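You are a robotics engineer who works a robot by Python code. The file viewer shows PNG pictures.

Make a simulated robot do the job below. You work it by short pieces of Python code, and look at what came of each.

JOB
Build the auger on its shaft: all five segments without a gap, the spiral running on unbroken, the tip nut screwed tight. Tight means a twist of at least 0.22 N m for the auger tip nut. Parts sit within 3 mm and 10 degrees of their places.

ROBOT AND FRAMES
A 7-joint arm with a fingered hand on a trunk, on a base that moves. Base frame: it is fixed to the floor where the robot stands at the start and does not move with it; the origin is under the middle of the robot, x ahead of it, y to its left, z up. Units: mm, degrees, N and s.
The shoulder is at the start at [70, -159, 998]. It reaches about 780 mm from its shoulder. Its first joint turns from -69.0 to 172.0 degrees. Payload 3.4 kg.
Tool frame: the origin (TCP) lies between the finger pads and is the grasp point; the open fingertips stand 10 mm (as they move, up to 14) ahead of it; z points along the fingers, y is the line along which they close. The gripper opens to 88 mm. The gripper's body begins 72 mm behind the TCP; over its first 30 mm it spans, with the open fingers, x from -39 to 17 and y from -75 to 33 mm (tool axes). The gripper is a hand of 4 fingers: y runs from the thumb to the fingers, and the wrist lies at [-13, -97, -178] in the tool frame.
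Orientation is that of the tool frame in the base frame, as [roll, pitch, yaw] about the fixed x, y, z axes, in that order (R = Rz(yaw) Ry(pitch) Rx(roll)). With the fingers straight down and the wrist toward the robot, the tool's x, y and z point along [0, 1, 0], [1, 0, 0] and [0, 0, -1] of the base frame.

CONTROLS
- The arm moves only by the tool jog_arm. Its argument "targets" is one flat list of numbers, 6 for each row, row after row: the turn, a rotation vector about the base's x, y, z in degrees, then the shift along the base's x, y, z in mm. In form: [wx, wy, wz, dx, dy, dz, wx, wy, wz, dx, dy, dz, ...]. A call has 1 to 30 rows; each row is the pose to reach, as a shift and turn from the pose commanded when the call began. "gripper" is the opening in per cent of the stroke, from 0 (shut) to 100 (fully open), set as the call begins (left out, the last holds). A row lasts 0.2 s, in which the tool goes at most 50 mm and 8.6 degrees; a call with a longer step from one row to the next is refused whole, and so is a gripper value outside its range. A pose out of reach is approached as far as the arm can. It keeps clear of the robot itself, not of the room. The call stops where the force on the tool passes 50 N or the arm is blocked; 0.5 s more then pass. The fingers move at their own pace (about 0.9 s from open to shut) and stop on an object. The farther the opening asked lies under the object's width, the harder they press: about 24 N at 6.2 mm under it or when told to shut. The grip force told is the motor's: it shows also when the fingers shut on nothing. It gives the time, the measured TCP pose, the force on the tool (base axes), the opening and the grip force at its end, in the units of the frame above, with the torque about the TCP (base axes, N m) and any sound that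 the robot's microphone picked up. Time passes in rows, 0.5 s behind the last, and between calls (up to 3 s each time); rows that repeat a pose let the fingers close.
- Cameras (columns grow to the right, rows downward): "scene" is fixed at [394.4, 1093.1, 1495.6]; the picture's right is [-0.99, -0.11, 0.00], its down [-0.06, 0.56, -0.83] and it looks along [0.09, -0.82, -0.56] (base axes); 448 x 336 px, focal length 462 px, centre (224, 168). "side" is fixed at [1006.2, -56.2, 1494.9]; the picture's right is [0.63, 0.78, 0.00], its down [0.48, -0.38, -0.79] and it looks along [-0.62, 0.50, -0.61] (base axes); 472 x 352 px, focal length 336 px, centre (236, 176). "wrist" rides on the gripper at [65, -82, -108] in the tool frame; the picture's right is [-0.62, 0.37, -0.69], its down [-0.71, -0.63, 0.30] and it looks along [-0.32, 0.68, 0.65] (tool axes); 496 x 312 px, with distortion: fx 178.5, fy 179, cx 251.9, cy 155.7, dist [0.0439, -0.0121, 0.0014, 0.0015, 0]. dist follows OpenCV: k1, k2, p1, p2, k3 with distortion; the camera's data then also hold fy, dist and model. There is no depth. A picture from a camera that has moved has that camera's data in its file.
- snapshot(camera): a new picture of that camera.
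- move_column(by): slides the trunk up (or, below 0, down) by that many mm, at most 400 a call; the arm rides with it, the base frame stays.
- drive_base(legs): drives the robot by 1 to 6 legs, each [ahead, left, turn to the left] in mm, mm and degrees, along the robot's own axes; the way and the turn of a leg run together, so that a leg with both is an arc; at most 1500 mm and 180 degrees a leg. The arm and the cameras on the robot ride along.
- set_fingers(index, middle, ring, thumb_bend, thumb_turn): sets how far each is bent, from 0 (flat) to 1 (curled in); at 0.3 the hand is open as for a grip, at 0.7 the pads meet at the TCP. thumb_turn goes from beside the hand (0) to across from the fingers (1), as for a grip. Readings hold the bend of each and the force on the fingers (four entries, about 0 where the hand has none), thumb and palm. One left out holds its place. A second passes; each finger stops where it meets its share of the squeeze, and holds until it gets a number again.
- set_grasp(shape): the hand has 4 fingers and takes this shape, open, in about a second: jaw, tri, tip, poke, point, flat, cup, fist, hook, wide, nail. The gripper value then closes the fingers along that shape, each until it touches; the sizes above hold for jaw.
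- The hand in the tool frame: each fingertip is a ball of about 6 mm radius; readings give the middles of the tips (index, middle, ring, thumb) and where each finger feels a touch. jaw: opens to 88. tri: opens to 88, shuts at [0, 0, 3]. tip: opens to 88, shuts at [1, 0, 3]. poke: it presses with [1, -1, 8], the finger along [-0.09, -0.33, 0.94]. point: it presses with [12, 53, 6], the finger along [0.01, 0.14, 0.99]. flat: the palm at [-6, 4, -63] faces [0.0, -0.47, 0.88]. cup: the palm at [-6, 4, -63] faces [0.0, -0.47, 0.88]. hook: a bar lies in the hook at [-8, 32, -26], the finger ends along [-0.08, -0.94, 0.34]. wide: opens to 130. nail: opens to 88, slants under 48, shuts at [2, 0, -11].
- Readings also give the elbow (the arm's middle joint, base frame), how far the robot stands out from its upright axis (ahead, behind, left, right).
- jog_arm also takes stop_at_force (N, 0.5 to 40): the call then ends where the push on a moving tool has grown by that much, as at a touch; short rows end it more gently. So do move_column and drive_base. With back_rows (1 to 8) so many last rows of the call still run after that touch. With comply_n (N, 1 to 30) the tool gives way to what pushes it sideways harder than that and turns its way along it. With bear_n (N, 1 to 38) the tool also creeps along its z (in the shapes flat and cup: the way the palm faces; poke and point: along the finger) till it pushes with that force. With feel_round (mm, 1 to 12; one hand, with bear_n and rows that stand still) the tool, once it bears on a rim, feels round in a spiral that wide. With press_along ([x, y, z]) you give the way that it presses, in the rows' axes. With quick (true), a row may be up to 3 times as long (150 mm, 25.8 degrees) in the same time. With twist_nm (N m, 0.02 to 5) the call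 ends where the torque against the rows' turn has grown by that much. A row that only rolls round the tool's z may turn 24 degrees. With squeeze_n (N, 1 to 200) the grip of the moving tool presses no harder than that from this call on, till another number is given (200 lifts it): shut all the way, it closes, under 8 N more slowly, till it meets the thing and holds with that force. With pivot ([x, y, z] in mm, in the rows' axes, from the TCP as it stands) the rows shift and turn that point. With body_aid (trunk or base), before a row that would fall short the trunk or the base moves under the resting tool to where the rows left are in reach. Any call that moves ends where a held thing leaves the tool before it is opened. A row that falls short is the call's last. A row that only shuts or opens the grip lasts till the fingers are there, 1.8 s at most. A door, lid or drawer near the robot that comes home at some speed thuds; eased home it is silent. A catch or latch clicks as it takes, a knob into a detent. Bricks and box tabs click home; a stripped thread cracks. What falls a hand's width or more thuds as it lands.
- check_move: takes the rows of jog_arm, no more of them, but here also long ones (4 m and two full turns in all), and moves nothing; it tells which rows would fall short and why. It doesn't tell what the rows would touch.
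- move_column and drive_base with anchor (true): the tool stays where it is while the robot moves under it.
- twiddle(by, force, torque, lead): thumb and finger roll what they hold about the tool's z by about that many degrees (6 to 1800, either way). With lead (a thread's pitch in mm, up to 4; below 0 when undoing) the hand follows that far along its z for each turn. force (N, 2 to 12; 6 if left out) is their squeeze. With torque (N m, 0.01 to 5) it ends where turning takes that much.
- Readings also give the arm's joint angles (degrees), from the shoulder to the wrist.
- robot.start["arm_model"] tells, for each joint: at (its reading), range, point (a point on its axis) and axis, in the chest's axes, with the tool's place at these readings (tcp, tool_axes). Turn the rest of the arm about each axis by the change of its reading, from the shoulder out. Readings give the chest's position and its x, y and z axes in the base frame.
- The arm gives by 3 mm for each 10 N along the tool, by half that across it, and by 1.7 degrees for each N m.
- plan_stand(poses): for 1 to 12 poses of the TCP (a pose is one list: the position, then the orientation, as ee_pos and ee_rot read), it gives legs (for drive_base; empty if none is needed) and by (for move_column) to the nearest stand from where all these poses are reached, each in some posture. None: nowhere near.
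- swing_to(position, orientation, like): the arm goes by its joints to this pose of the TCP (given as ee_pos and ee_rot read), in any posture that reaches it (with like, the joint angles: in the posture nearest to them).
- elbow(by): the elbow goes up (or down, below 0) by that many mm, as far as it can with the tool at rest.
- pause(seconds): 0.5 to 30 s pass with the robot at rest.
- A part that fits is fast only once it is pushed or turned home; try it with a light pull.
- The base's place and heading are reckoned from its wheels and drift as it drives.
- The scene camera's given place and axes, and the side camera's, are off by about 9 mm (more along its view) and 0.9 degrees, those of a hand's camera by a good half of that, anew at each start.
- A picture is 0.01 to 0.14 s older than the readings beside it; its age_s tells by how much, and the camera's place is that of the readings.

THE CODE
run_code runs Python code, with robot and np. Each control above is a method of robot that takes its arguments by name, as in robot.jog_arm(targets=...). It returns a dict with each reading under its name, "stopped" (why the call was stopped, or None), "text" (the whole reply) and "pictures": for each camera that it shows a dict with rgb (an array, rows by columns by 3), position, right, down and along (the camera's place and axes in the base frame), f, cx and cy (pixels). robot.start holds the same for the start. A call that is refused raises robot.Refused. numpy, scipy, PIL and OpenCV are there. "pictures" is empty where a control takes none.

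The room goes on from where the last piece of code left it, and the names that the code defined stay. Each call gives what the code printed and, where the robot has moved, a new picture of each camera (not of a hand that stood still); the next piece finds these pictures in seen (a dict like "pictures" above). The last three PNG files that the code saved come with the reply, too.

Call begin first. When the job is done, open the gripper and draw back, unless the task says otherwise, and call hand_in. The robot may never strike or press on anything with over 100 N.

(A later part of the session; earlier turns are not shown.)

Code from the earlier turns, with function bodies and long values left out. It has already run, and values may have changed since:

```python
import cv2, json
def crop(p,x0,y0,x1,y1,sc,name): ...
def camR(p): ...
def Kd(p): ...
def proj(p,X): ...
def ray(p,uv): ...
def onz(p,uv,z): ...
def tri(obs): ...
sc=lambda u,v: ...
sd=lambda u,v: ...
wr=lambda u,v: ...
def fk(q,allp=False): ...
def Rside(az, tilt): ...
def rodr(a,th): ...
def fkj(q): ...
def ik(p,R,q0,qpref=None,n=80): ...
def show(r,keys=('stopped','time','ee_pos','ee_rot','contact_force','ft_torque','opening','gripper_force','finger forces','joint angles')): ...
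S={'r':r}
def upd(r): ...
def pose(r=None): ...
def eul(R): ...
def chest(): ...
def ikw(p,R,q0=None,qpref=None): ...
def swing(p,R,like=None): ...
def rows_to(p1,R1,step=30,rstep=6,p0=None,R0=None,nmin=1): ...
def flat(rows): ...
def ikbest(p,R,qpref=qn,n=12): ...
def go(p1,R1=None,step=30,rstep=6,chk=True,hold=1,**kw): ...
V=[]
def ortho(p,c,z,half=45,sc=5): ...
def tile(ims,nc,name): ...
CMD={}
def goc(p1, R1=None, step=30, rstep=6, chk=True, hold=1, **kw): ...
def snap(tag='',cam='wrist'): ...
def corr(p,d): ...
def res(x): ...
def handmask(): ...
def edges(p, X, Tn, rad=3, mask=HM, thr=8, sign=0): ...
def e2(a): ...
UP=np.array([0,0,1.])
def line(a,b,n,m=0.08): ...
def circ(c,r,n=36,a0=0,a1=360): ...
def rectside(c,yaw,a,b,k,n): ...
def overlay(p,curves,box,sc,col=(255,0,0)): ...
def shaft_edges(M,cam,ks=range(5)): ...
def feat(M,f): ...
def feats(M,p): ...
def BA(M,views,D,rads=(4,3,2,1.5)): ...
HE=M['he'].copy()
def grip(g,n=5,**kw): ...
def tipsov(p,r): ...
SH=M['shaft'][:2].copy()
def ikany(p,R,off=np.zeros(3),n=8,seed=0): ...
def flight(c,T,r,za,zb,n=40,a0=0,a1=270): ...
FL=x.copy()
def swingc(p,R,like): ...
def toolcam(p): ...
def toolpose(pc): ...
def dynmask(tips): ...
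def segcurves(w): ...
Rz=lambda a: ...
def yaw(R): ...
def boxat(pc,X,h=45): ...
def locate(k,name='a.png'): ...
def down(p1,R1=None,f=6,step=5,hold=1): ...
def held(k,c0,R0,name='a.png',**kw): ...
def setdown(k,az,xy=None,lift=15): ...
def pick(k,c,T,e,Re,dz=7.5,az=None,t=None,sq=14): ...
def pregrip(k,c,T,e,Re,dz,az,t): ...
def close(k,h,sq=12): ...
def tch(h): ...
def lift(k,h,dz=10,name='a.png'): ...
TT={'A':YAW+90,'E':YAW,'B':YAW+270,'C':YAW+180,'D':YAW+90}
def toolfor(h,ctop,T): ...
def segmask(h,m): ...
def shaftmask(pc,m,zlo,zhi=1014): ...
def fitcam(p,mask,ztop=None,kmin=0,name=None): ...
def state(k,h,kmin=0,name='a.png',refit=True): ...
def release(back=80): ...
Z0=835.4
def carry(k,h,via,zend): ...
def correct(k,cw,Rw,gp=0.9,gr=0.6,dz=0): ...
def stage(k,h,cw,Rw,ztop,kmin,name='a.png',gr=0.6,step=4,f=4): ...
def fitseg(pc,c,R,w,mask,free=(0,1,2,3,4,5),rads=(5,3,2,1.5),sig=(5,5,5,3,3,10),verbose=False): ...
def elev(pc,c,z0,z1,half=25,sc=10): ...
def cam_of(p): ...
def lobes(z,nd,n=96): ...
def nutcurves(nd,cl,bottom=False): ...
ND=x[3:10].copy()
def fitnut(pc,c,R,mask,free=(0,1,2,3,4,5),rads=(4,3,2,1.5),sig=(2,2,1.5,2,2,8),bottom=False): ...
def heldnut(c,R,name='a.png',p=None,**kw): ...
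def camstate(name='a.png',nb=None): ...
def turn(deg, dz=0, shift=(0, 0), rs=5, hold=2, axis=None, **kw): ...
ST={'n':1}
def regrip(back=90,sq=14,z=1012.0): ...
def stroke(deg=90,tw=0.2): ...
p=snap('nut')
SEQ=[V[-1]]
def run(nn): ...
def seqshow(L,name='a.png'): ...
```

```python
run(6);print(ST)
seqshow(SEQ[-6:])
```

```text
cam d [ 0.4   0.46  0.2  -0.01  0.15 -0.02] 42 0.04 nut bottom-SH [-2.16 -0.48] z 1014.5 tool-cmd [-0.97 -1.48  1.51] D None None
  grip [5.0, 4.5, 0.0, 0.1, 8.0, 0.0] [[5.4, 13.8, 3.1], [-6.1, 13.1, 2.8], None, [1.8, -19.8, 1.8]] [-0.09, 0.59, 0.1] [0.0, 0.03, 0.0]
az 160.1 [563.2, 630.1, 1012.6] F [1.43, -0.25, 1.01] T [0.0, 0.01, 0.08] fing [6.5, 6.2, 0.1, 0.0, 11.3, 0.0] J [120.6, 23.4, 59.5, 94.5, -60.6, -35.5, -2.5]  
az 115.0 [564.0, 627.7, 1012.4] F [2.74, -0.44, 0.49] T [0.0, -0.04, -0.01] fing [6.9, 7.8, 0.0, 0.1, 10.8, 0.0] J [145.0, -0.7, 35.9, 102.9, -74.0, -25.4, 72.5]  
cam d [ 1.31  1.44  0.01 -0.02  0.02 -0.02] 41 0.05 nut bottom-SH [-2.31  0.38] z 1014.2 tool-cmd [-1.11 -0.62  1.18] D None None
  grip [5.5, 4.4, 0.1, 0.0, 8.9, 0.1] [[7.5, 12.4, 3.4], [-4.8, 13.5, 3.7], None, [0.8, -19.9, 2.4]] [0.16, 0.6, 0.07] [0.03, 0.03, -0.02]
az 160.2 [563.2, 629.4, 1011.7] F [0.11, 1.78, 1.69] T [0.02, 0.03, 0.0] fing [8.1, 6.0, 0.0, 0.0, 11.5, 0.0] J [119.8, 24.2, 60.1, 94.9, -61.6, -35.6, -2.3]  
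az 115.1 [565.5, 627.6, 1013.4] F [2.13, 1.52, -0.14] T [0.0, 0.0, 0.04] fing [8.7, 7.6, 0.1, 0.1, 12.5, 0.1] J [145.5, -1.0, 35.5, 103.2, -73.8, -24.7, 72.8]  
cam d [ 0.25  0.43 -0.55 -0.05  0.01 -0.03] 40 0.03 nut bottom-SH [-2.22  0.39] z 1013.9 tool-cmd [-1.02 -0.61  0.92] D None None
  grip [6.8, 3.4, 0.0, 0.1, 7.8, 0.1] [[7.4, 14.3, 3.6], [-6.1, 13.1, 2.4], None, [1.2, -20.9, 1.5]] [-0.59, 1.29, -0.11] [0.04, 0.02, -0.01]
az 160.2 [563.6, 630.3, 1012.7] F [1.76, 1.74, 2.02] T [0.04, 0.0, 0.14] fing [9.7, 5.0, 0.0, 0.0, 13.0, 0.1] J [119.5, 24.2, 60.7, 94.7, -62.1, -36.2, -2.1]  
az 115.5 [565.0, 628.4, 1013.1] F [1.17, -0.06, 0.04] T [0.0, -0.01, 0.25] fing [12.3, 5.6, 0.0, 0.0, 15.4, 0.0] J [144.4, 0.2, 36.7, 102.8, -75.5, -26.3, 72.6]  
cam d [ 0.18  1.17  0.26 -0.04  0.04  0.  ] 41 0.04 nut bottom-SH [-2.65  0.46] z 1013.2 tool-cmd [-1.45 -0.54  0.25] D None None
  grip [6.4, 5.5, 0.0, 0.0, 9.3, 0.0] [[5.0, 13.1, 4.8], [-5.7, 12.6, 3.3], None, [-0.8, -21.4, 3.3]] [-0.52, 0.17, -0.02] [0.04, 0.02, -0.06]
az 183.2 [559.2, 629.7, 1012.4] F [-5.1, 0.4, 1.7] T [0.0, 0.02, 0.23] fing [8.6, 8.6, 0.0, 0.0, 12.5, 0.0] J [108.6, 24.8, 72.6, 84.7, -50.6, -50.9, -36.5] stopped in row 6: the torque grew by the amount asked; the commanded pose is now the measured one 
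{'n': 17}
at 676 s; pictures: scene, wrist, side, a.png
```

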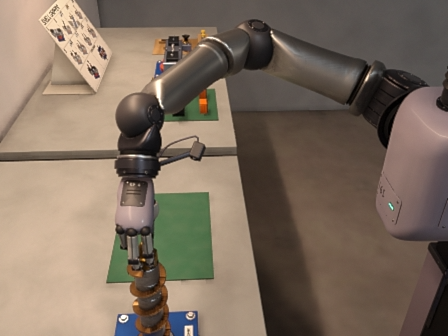

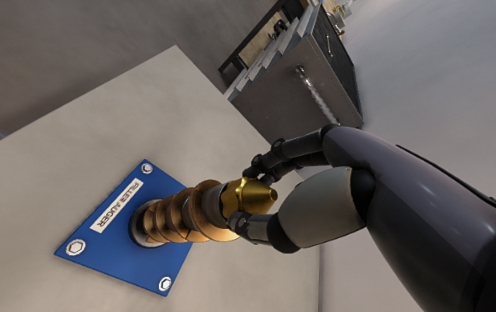

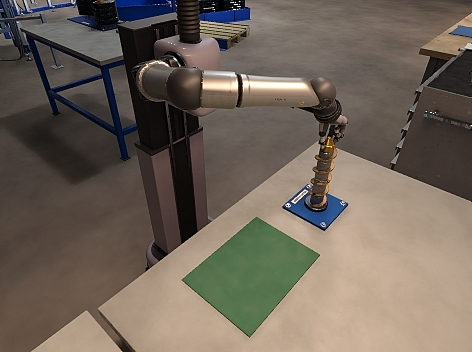

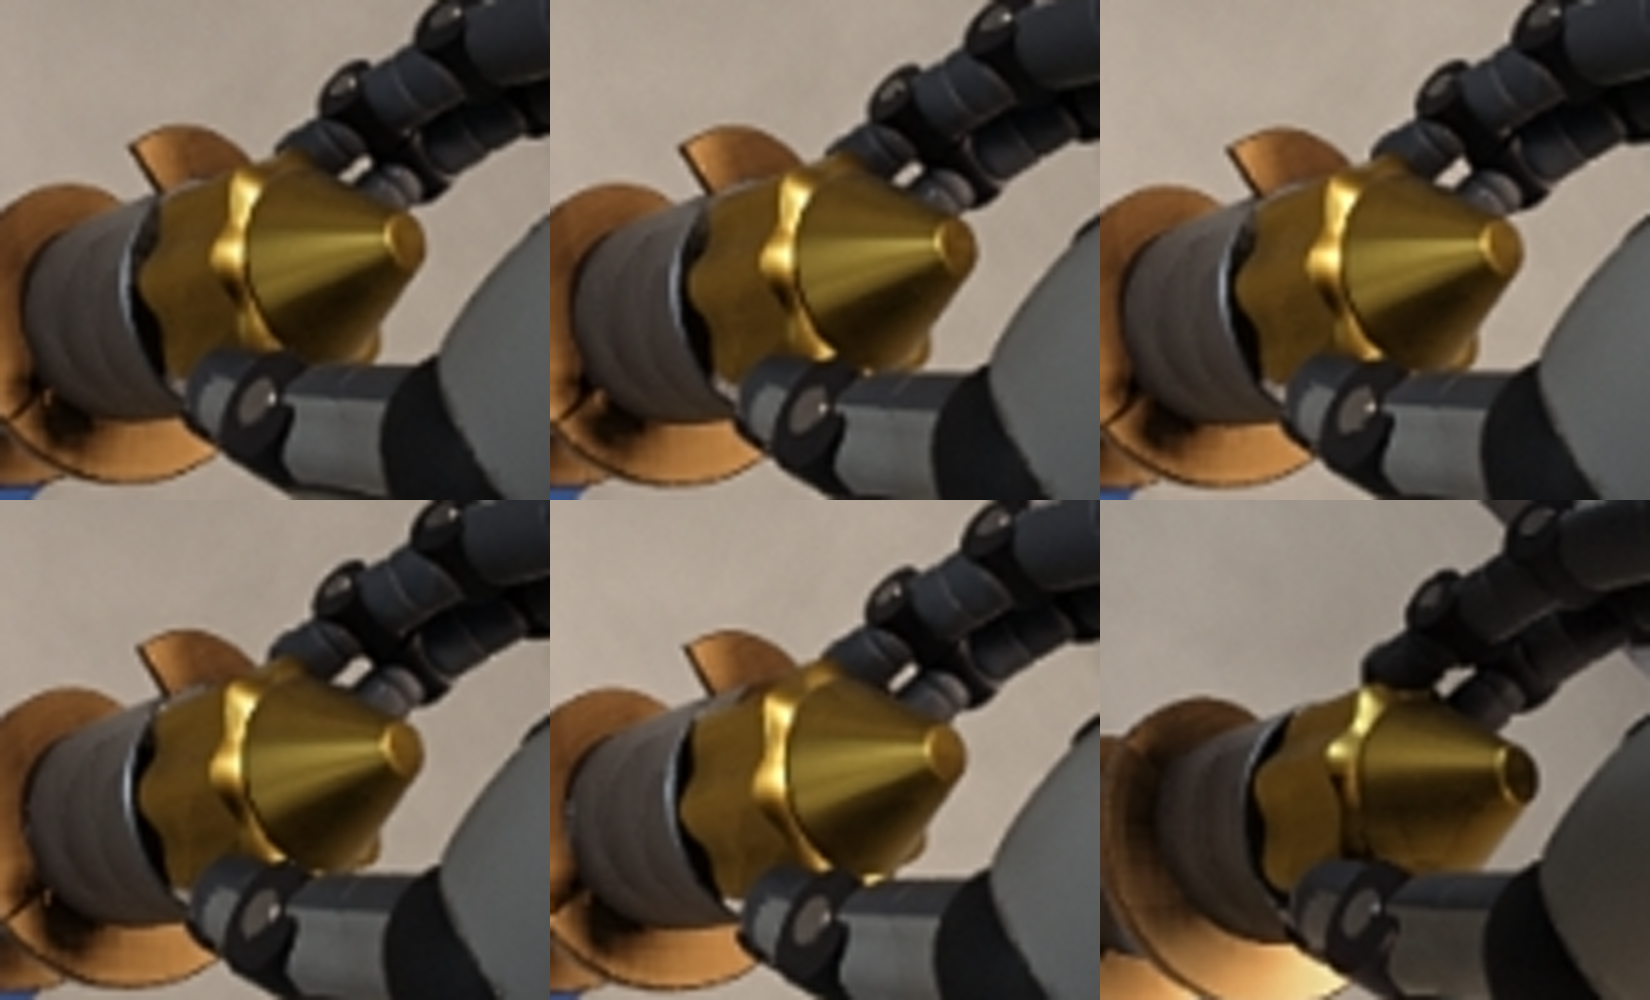

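```python
r=grip(58,n=6)
R=Rside(200,90);p=np.r_[SH,1010.5]-R@np.r_[0.5,-2.5,0]
r=goc(p,R,rstep=5,hold=2,stop_at_force=8)
for i in range(2):
    b,e,Re=camstate(None,np.array([0.5,-2.5,0]));d=b-np.r_[SH,1010.5]
    if np.linalg.norm(d)<1:break
    goc(CMD['p']-d*0.8,hold=2)
def nutphase(name=None):
    p=snap('ph');hm=dynmask(S['r']['fingertips']);S['hm']=hm;m=hm.copy();cv2.circle(m,(252,190),36,1,-1)
    pc0=corr(p,HE);X=np.vstack([circ(np.r_[SH,z],31,24)[0] for z in (800,998)])
    cv2.fillConvexPoly(m,cv2.convexHull(proj(pc0,X).astype(np.int32)),1)
    pc=fitcam(p,m,None,9)[0]
    im=ortho(pc,SH,995.6+20.5,25,10);im2=ortho(pc,SH,995.6+0.5,25,10)
    for a in range(0,360,15):
        for i_ in (im,im2):
            u,v=250+np.array([1,-1])*e2(np.float64(a))[:2]*225;cv2.putText(i_,str(a),(int(u)-12,int(v)+4),0,.4,(255,255,0))
            u,v=250+np.array([1,-1])*e2(np.float64(a))[:2]*190;cv2.circle(i_,(int(u),int(v)),2,(255,0,0),-1)
    return im,im2
tile(list(nutphase()),2,'a.png');crop(V[-1],170,120,320,260,7,'b.png')
tq=[upd(robot.pause(seconds=0.5))['ft_torque'] for i in range(8)];print(np.mean(tq,0),np.std(tq,0))
```

```text
cam d [ 0.46  1.39  0.55 -0.    0.08 -0.02] 41 0.03 nut bottom-SH [1.48 0.43] z 1010.3 tool-cmd [ 1.49  0.43 -0.19] D None None
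cam d [ 0.35  1.92 -0.18 -0.02  0.01 -0.03] 41 0.04 nut bottom-SH [0.26 0.6 ] z 1010.4 tool-cmd [ 1.46  0.94 -0.23] D None None
[ 0.01 -0.01 -0.  ] [0.02 0.02 0.03]
at 687 s; pictures: scene, wrist, side, a.png, b.png
```

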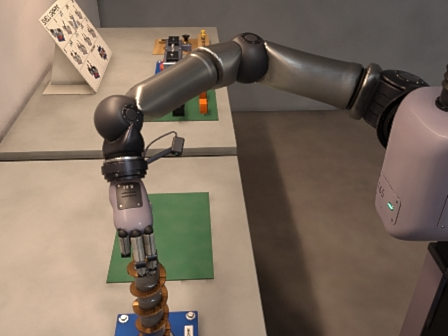

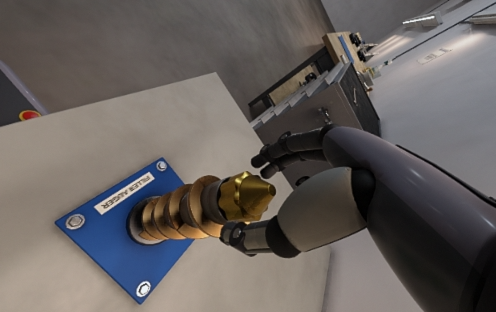

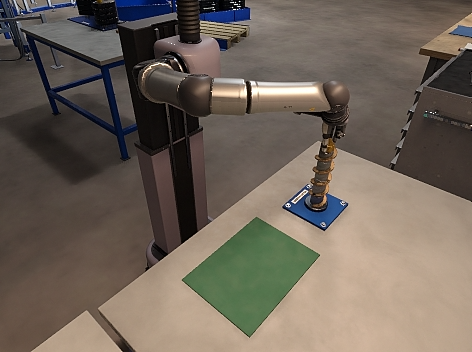

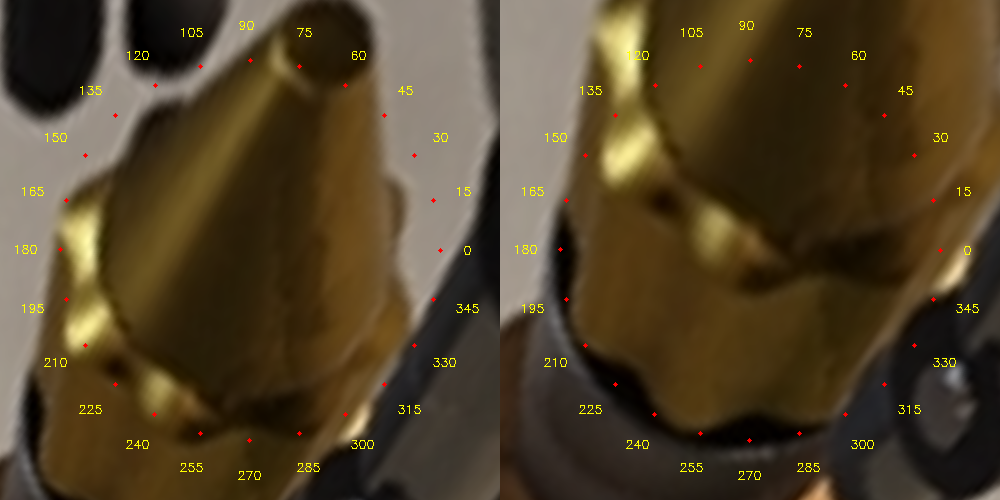

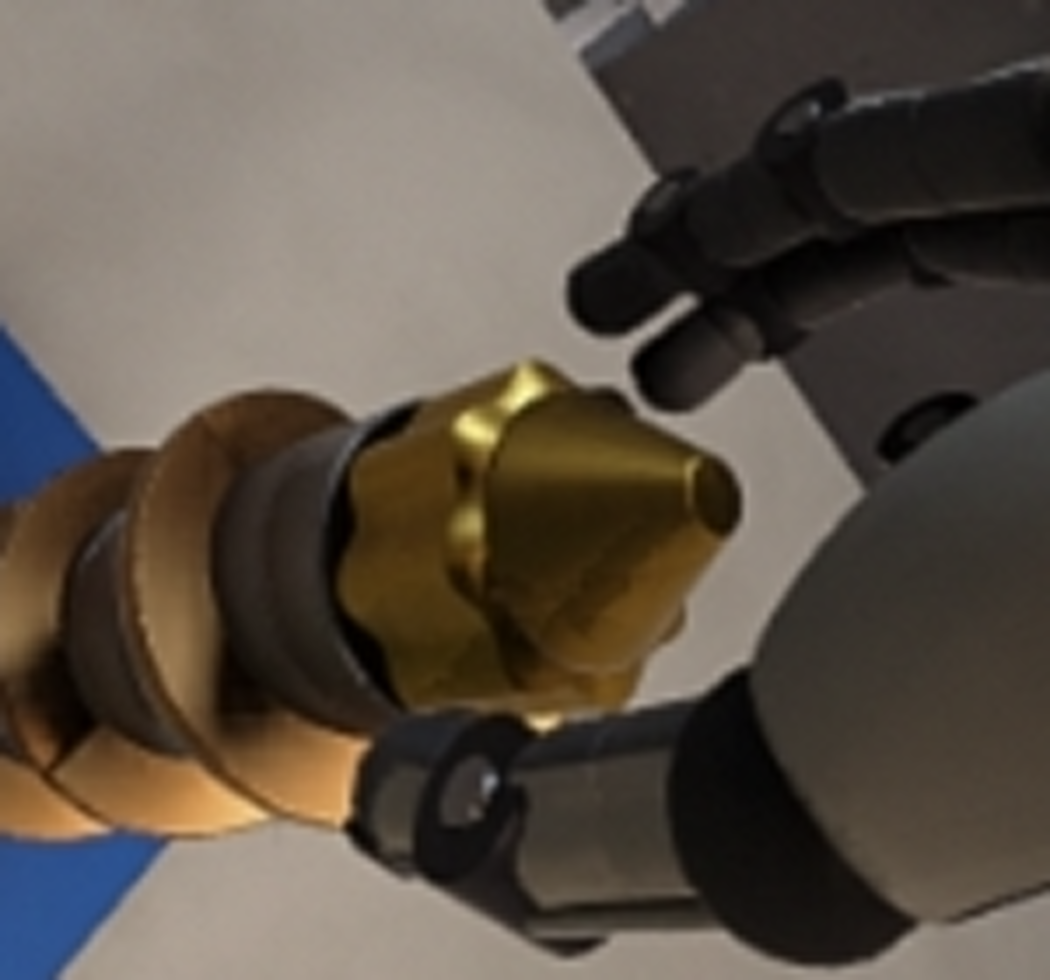

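```python
NB=np.array([0.5,-2.5,12.3])
r=turn(16,hold=2)
b,e,Re=camstate(None,np.array([0.5,-2.5,0]));d=b-np.r_[SH,1010.5]
if np.linalg.norm(d)>1:goc(CMD['p']-d*0.8,hold=2)
r=grip(0,n=12,squeeze_n=22);print(r['finger forces'],r.get('touch'),r.get('mean force'),r['gripper_force'])
def meantq(n=4):
    a=[upd(robot.pause(seconds=0.5)) for i in range(n)]
    F=np.mean([x['contact_force'] for x in a],0);Tq=np.mean([x['ft_torque'] for x in a],0)
    o=(CMD['R']@NB)/1000
    return (Tq-np.cross(o,F))[2],F
print(meantq())
TS=[snap('t')]
for i in range(14):
    F=np.array(S['r'].get('mean force') or S['r']['contact_force'])
    r=turn(3,rs=1.5,shift=np.clip(F[:2]*0.12,-.6,.6),hold=2,twist_nm=0.2)
    tz,F=meantq(3);print('   tz %.3f'%tz);TS.append(snap('t'))
    if tz>0.32 or r['stopped']:break
seqshow([TS[j] for j in np.linspace(0,len(TS)-1,6).astype(int)])
```

```text
az 184.0 [563.1, 629.5, 1010.1] F [-0.27, 0.03, 0.17] T [0.03, -0.01, 0.0] fing [0.1, 0.0, 0.1, 0.1, 0.0, 0.0] J [108.8, 24.1, 71.6, 83.3, -49.0, -51.1, -38.7]  
cam d [-0.04  0.3  -0.9  -0.08 -0.01  0.  ] 41 0.05 nut bottom-SH [ 0.07 -1.13] z 1010.3 tool-cmd [ 1.25 -0.79 -0.36] D None None
[10.9, 10.0, 0.0, 0.1, 22.3, 0.1] [[7.1, 15.2, 3.3], [-6.1, 14.7, 4.4], None, [1.1, -18.6, 3.1]] [0.88, -1.19, -0.09] 22.3
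(np.float64(-0.08321646044006613), array([ 1.02, -1.93,  0.15]))
az 180.4 [563.7, 630.1, 1009.6] F [0.12, -1.09, -0.14] T [0.03, -0.03, -0.04] fing [10.2, 11.7, 0.0, 0.1, 22.0, 0.1] J [109.6, 24.6, 71.3, 85.2, -51.9, -49.0, -33.3]  
   tz -0.060
az 177.9 [563.8, 630.1, 1009.6] F [1.18, -2.18, -0.2] T [0.03, 0.01, 0.08] fing [10.5, 11.1, 0.1, 0.0, 22.4, 0.0] J [110.7, 24.8, 70.0, 86.5, -52.6, -47.2, -30.0]  
   tz 0.089
az 174.9 [563.9, 630.0, 1009.5] F [2.13, -0.59, 0.32] T [0.07, 0.02, 0.15] fing [11.4, 10.8, 0.0, 0.0, 22.7, 0.0] J [112.3, 24.9, 68.2, 88.0, -53.7, -45.1, -25.6]  
   tz 0.161
az 172.0 [564.7, 629.3, 1011.1] F [3.99, -0.93, 0.12] T [0.01, -0.01, 0.2] fing [12.7, 7.7, 0.0, 0.0, 21.2, 0.0] J [113.7, 25.0, 66.6, 89.2, -54.6, -43.2, -21.8]  
   tz 0.208
az 169.1 [565.2, 629.3, 1010.9] F [3.0, -0.29, 0.08] T [0.01, 0.01, 0.25] fing [13.4, 7.5, 0.1, 0.0, 21.5, 0.0] J [115.4, 25.0, 64.8, 90.9, -56.0, -40.7, -17.6]  
   tz 0.263
az 166.3 [564.7, 629.2, 1010.6] F [2.26, -2.27, 0.33] T [0.03, 0.02, 0.23] fing [13.2, 7.0, 0.0, 0.0, 22.7, 0.0] J [116.8, 24.4, 63.1, 91.5, -56.9, -39.3, -13.6]  
   tz 0.268
az 163.4 [566.9, 628.2, 1009.4] F [3.88, -1.01, -0.13] T [0.04, -0.01, 0.29] fing [14.0, 7.7, 0.1, 0.0, 22.2, 0.0] J [118.7, 24.2, 61.1, 92.8, -58.0, -37.3, -9.1]  
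   tz 0.294
az 160.5 [567.0, 627.9, 1009.3] F [3.18, -0.44, -0.05] T [0.07, 0.02, 0.35] fing [14.6, 7.6, 0.0, 0.0, 22.3, 0.0] J [120.5, 23.4, 59.0, 93.9, -59.2, -35.6, -4.5]  
   tz 0.267
az 157.1 [567.4, 628.3, 1010.5] F [5.98, -2.36, 0.16] T [-0.02, -0.03, 0.34] fing [15.9, 7.8, 0.1, 0.0, 24.4, 0.0] J [122.9, 22.5, 56.5, 95.3, -60.6, -33.3, 1.2]  
   tz 0.317
az 154.3 [567.7, 627.3, 1010.4] F [5.42, -1.34, -0.21] T [0.04, -0.05, 0.31] fing [16.1, 6.0, 0.0, 0.0, 22.4, 0.1] J [124.4, 21.9, 55.0, 96.3, -62.5, -32.2, 6.2]  
   tz 0.314
az 151.4 [568.0, 627.0, 1010.4] F [4.0, -2.07, -0.24] T [0.03, -0.01, 0.35] fing [16.2, 5.2, 0.0, 0.0, 22.4, 0.1] J [126.2, 20.8, 53.0, 97.0, -63.6, -30.8, 11.0]  
   tz 0.326
at 721 s; pictures: scene, wrist, side, a.png
```

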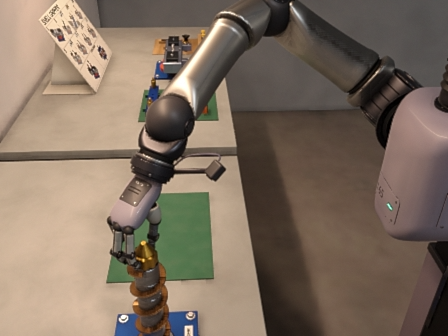

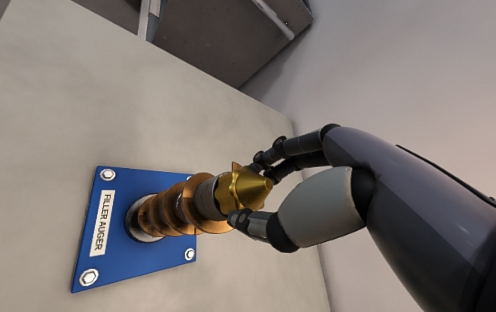

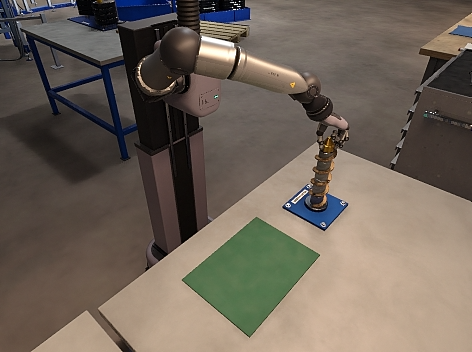

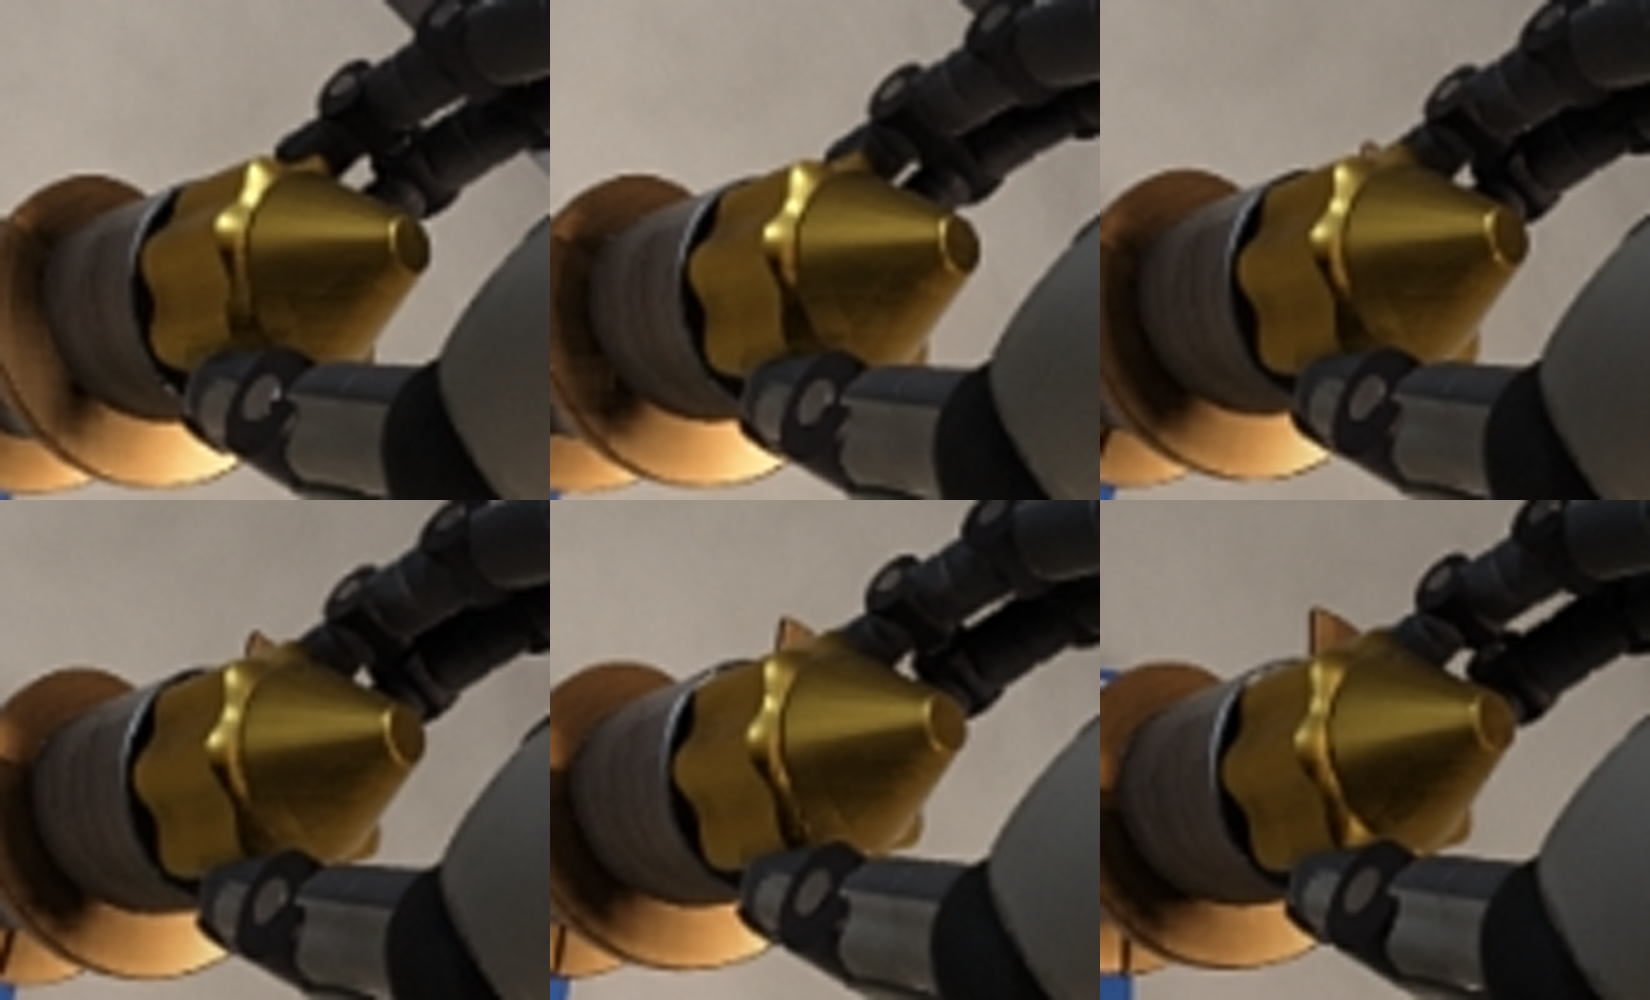

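```python
print(meantq(6));print(S['r']['text'])
r=grip(70,n=7);print(r['finger forces'],r['contact_force'])
r=goc(CMD['p']+UP*65,step=8,hold=1,stop_at_force=6);show(r)
FV=[]
r=goc([640,560,1070],Rside(140,70),step=15,rstep=5)
for pp,az,t in [([680,570,1000],140,55),([660,520,940],110,55),([560,480,950],65,55),([470,530,980],45,55)]:
    r=goc(pp,Rside(az,t),step=15,rstep=5,hold=2);show(r,('stopped','ee_pos','contact_force','joint angles'))
    if r['stopped']:break
    FV.append(snap('final'))
tile([cv2.resize(p['rgb'][0:312,0:260],None,fx=3,fy=3,interpolation=cv2.INTER_CUBIC) for p in FV],2,'a.png')
```

```text
(np.float64(0.2926198939987531), array([ 4.42, -2.3 , -0.12]))
time: 724.4
ee_pos: [568.2, 627.4, 1009.8]
ee_rot: [180.0, -0.2, 151.2]
contact_force: [3.7, -1.7, 0.3]
mean force: [3.91, -2.16, -0.27]
ft_torque: [0.0, -0.01, 0.28]
opening: 20.4
gripper_force: 21.7
shape: tri
bend: [0.59, 0.63, 1.0, 0.58, 1.0]
finger forces: [15.9, 7.1, 0.1, 0.0, 22.0, 0.1]
fingertips: [[9.3, 18.4, 3.4], [-6.6, 14.5, 3.2], [-20.9, -2.9, -54.9], [0.3, -22.2, 2.1]]
touch: [[9.0, 14.7, 2.5], [-4.0, 11.0, 3.5], -, [2.0, -18.4, 2.4]]
joint angles: [126.3, 20.7, 52.9, 97.0, -63.6, -30.7, 11.3]
elbow: [404.4, 292.0, 1285.4]
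trunk travel left (down, up): [-765.0, 75.0]
robot x, y, heading: [68.8, 472.7, 9.5]
stands out: [563.0, 256.0, 257.0, 310.0]
chest position: [72.3, 474.0, 1142.0]
chest axes: [[0.9865, 0.1636, -0.0019], [-0.1636, 0.9865, 0.0014], [0.0021, -0.001, 1.0]]
stops so far: 1
[0.0, 0.1, 0.1, 0.1, 0.0, 0.0] [1.0, 0.1, 0.8]
{'stopped': None, 'time': 730.5, 'ee_pos': [567.2, 627.6, 1076.9], 'ee_rot': [-179.9, -0.4, 150.7], 'contact_force': [0.7, -0.3, 0.0], 'ft_torque': [0.02, -0.01, -0.03], 'opening': 62.6, 'gripper_force': 0.0, 'finger forces': [0.0, 0.1, 0.0, 0.0, 0.0, 0.0], 'joint angles': [130.8, 21.9, 58.1, 93.2, -56.4, -40.1, 7.0]}
{'stopped': None, 'ee_pos': [681.3, 571.1, 998.6], 'contact_force': [-1.0, -0.2, -0.1], 'joint angles': [97.1, 22.7, 71.9, 48.0, -29.2, -59.1, -20.9]}
{'stopped': None, 'ee_pos': [660.0, 520.2, 939.4], 'contact_force': [0.0, -0.7, 0.1], 'joint angles': [111.9, 39.4, 46.2, 89.1, -42.0, -15.3, 15.9]}
{'stopped': None, 'ee_pos': [558.9, 479.9, 947.8], 'contact_force': [-0.3, -0.1, -0.3], 'joint angles': [148.6, -5.5, 8.1, 133.6, 8.7, 34.5, 47.4]}
{'stopped': None, 'ee_pos': [471.0, 530.7, 978.7], 'contact_force': [0.6, 0.2, -0.7], 'joint angles': [158.8, -10.0, 39.8, 140.4, 73.0, 47.4, 25.4]}
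at 741 s; pictures: scene, wrist, side, a.png
```

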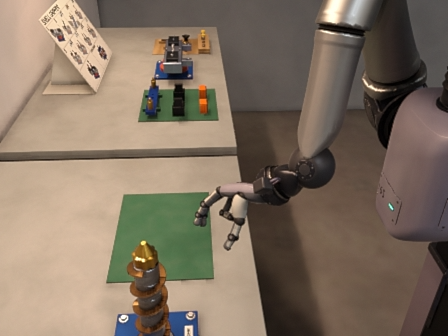

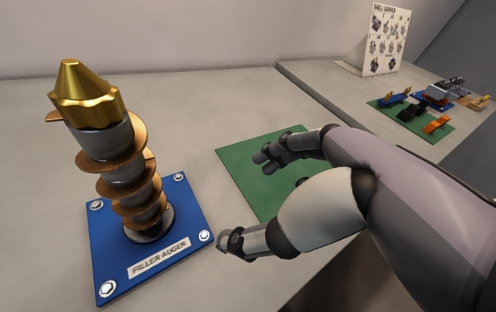

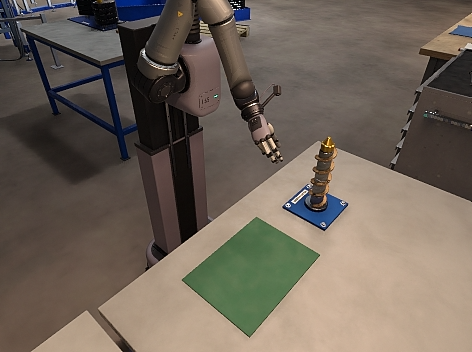

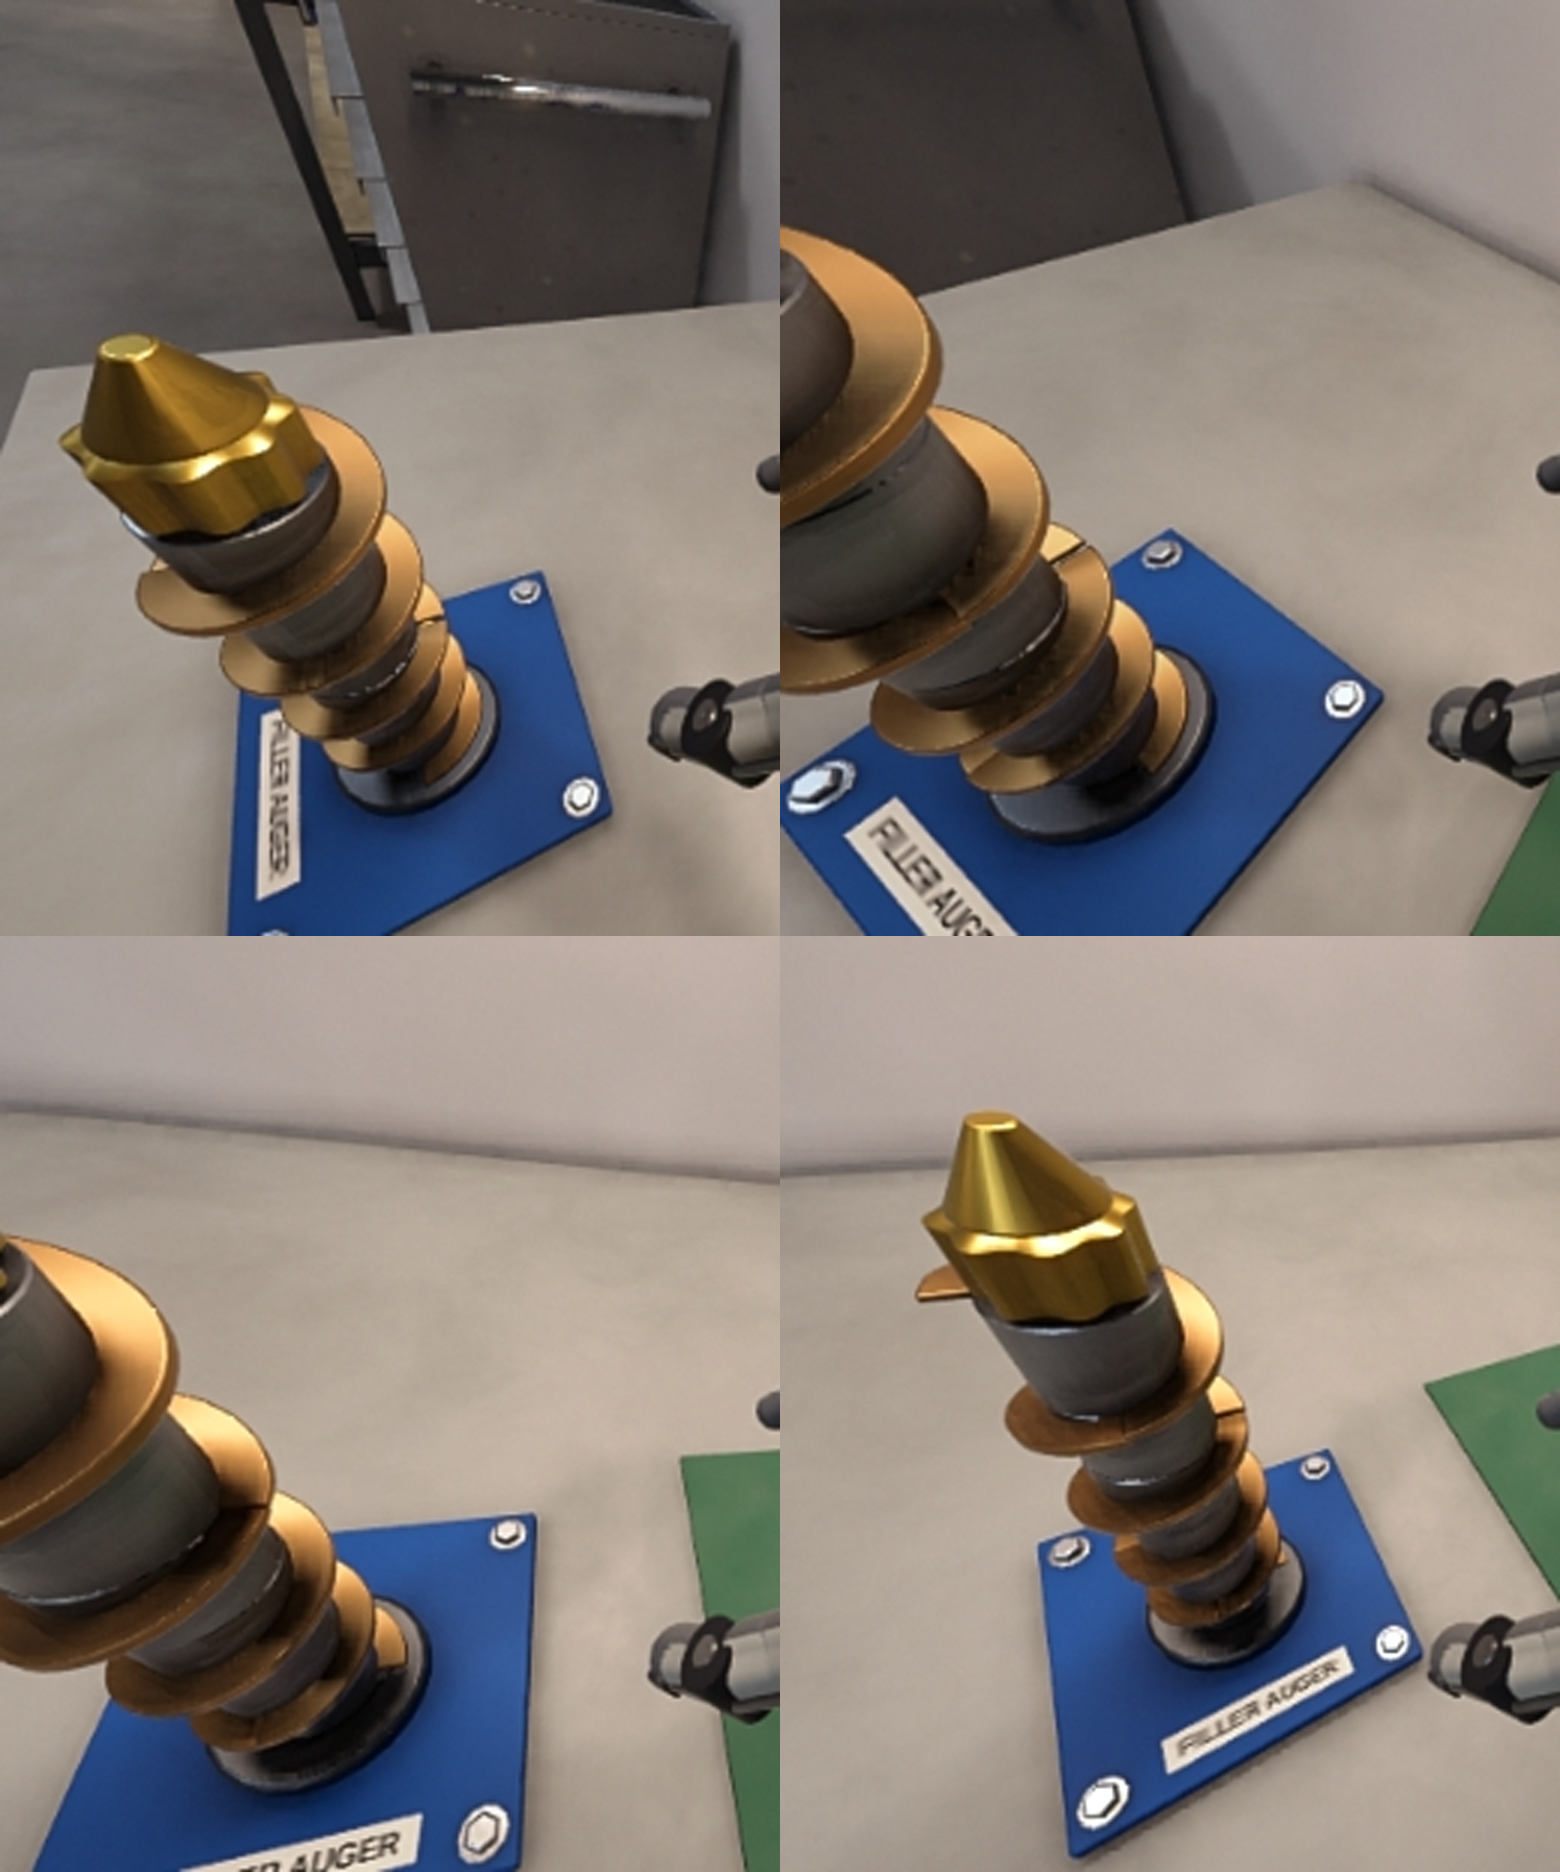

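```python
ims=[]
for p in (FV[0],FV[3]):
    pc=corr(p,HE)
    cv=[flight(np.r_[SH,Z0+32*(i+1)],TT[k],*FL,n=45)[0] for i,k in enumerate('AEBCD')]+[circ(np.r_[SH,Z0+160+ND[2]],ND[3],14)[0]]
    ims.append(overlay(pc,cv,(0,40,220,290),3.6))
tile(ims,2,'a.png')
print(tri([(corr(FV[0],HE),(128/3,347/3)),(corr(FV[3],HE),((990-780)/3,(1119-936)/3))]),'expected',SH,Z0+160+ND[2])
r=goc([560,380,1020],Rside(60,65),step=20,rstep=5)
r=grip(100,n=5,squeeze_n=200);show(r)
p=snap('end','side');crop(p,280,120,360,235,9,'b.png')
```

```text
(array([ 561.88,  628.05, 1034.78]), [array([0.1, 1.3]), array([-1.5, -1.1])]) expected [562.55 627.05] 1035.082150031626
{'stopped': None, 'time': 750.0, 'ee_pos': [559.4, 379.1, 1019.6], 'ee_rot': [-179.5, -25.0, 59.5], 'contact_force': [0.6, 0.4, 0.3], 'ft_torque': [0.02, -0.02, 0.01], 'opening': 83.0, 'gripper_force': 0.1, 'finger forces': [0.1, 0.0, 0.0, 0.1, 0.1, 0.0], 'joint angles': [168.2, 11.4, -0.5, 135.4, 48.8, 17.4, -11.9]}
at 750 s; pictures: scene, wrist, side, a.png, b.png
```

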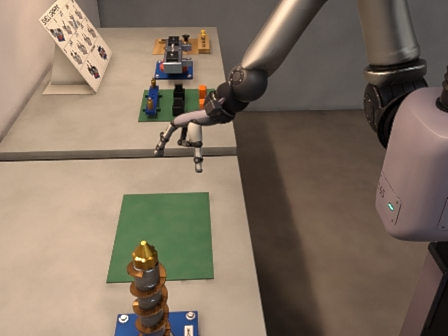

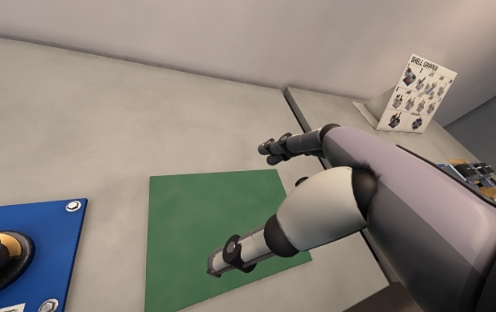

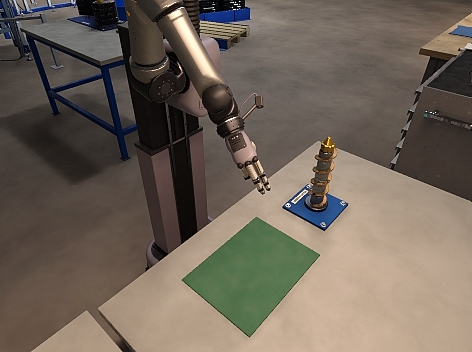

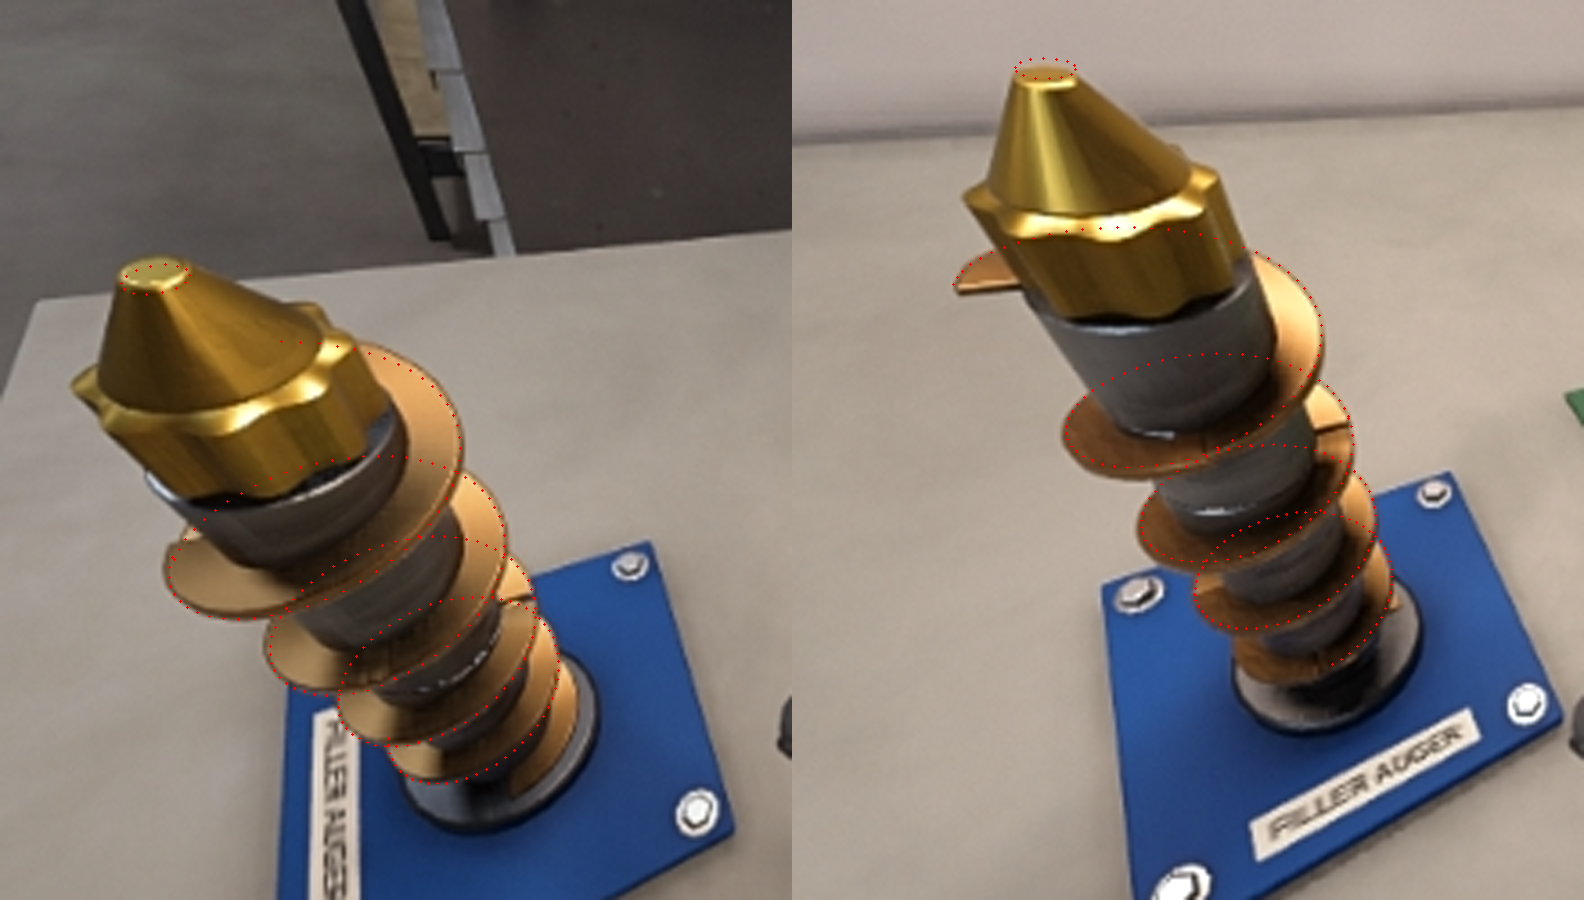

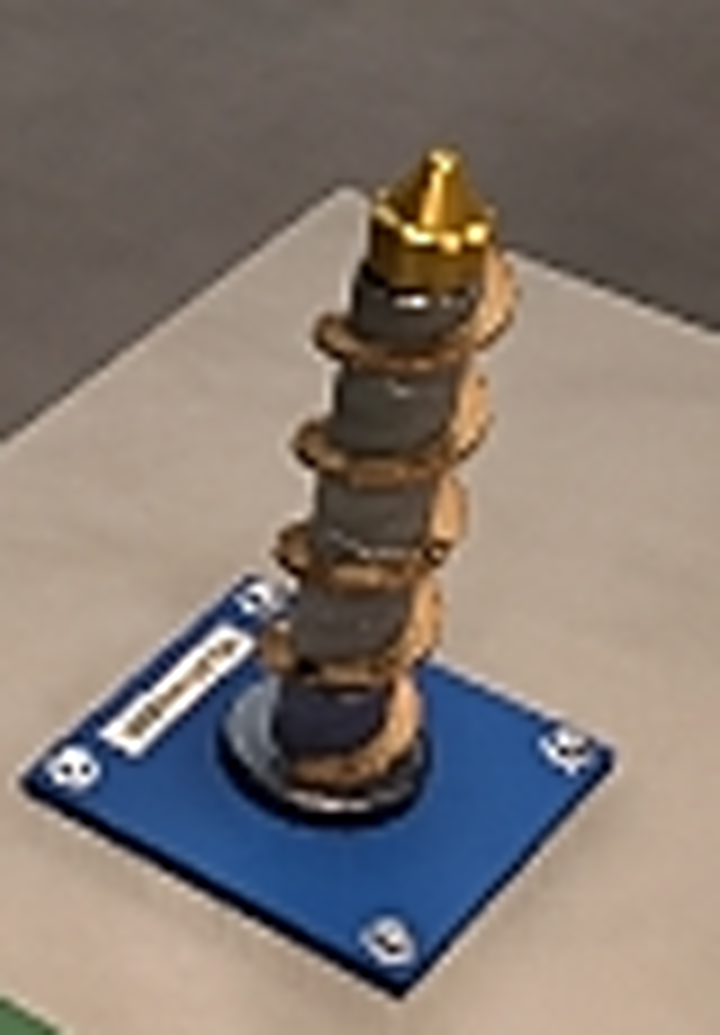

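Request:
hand_in()

```text
Handed in.
```

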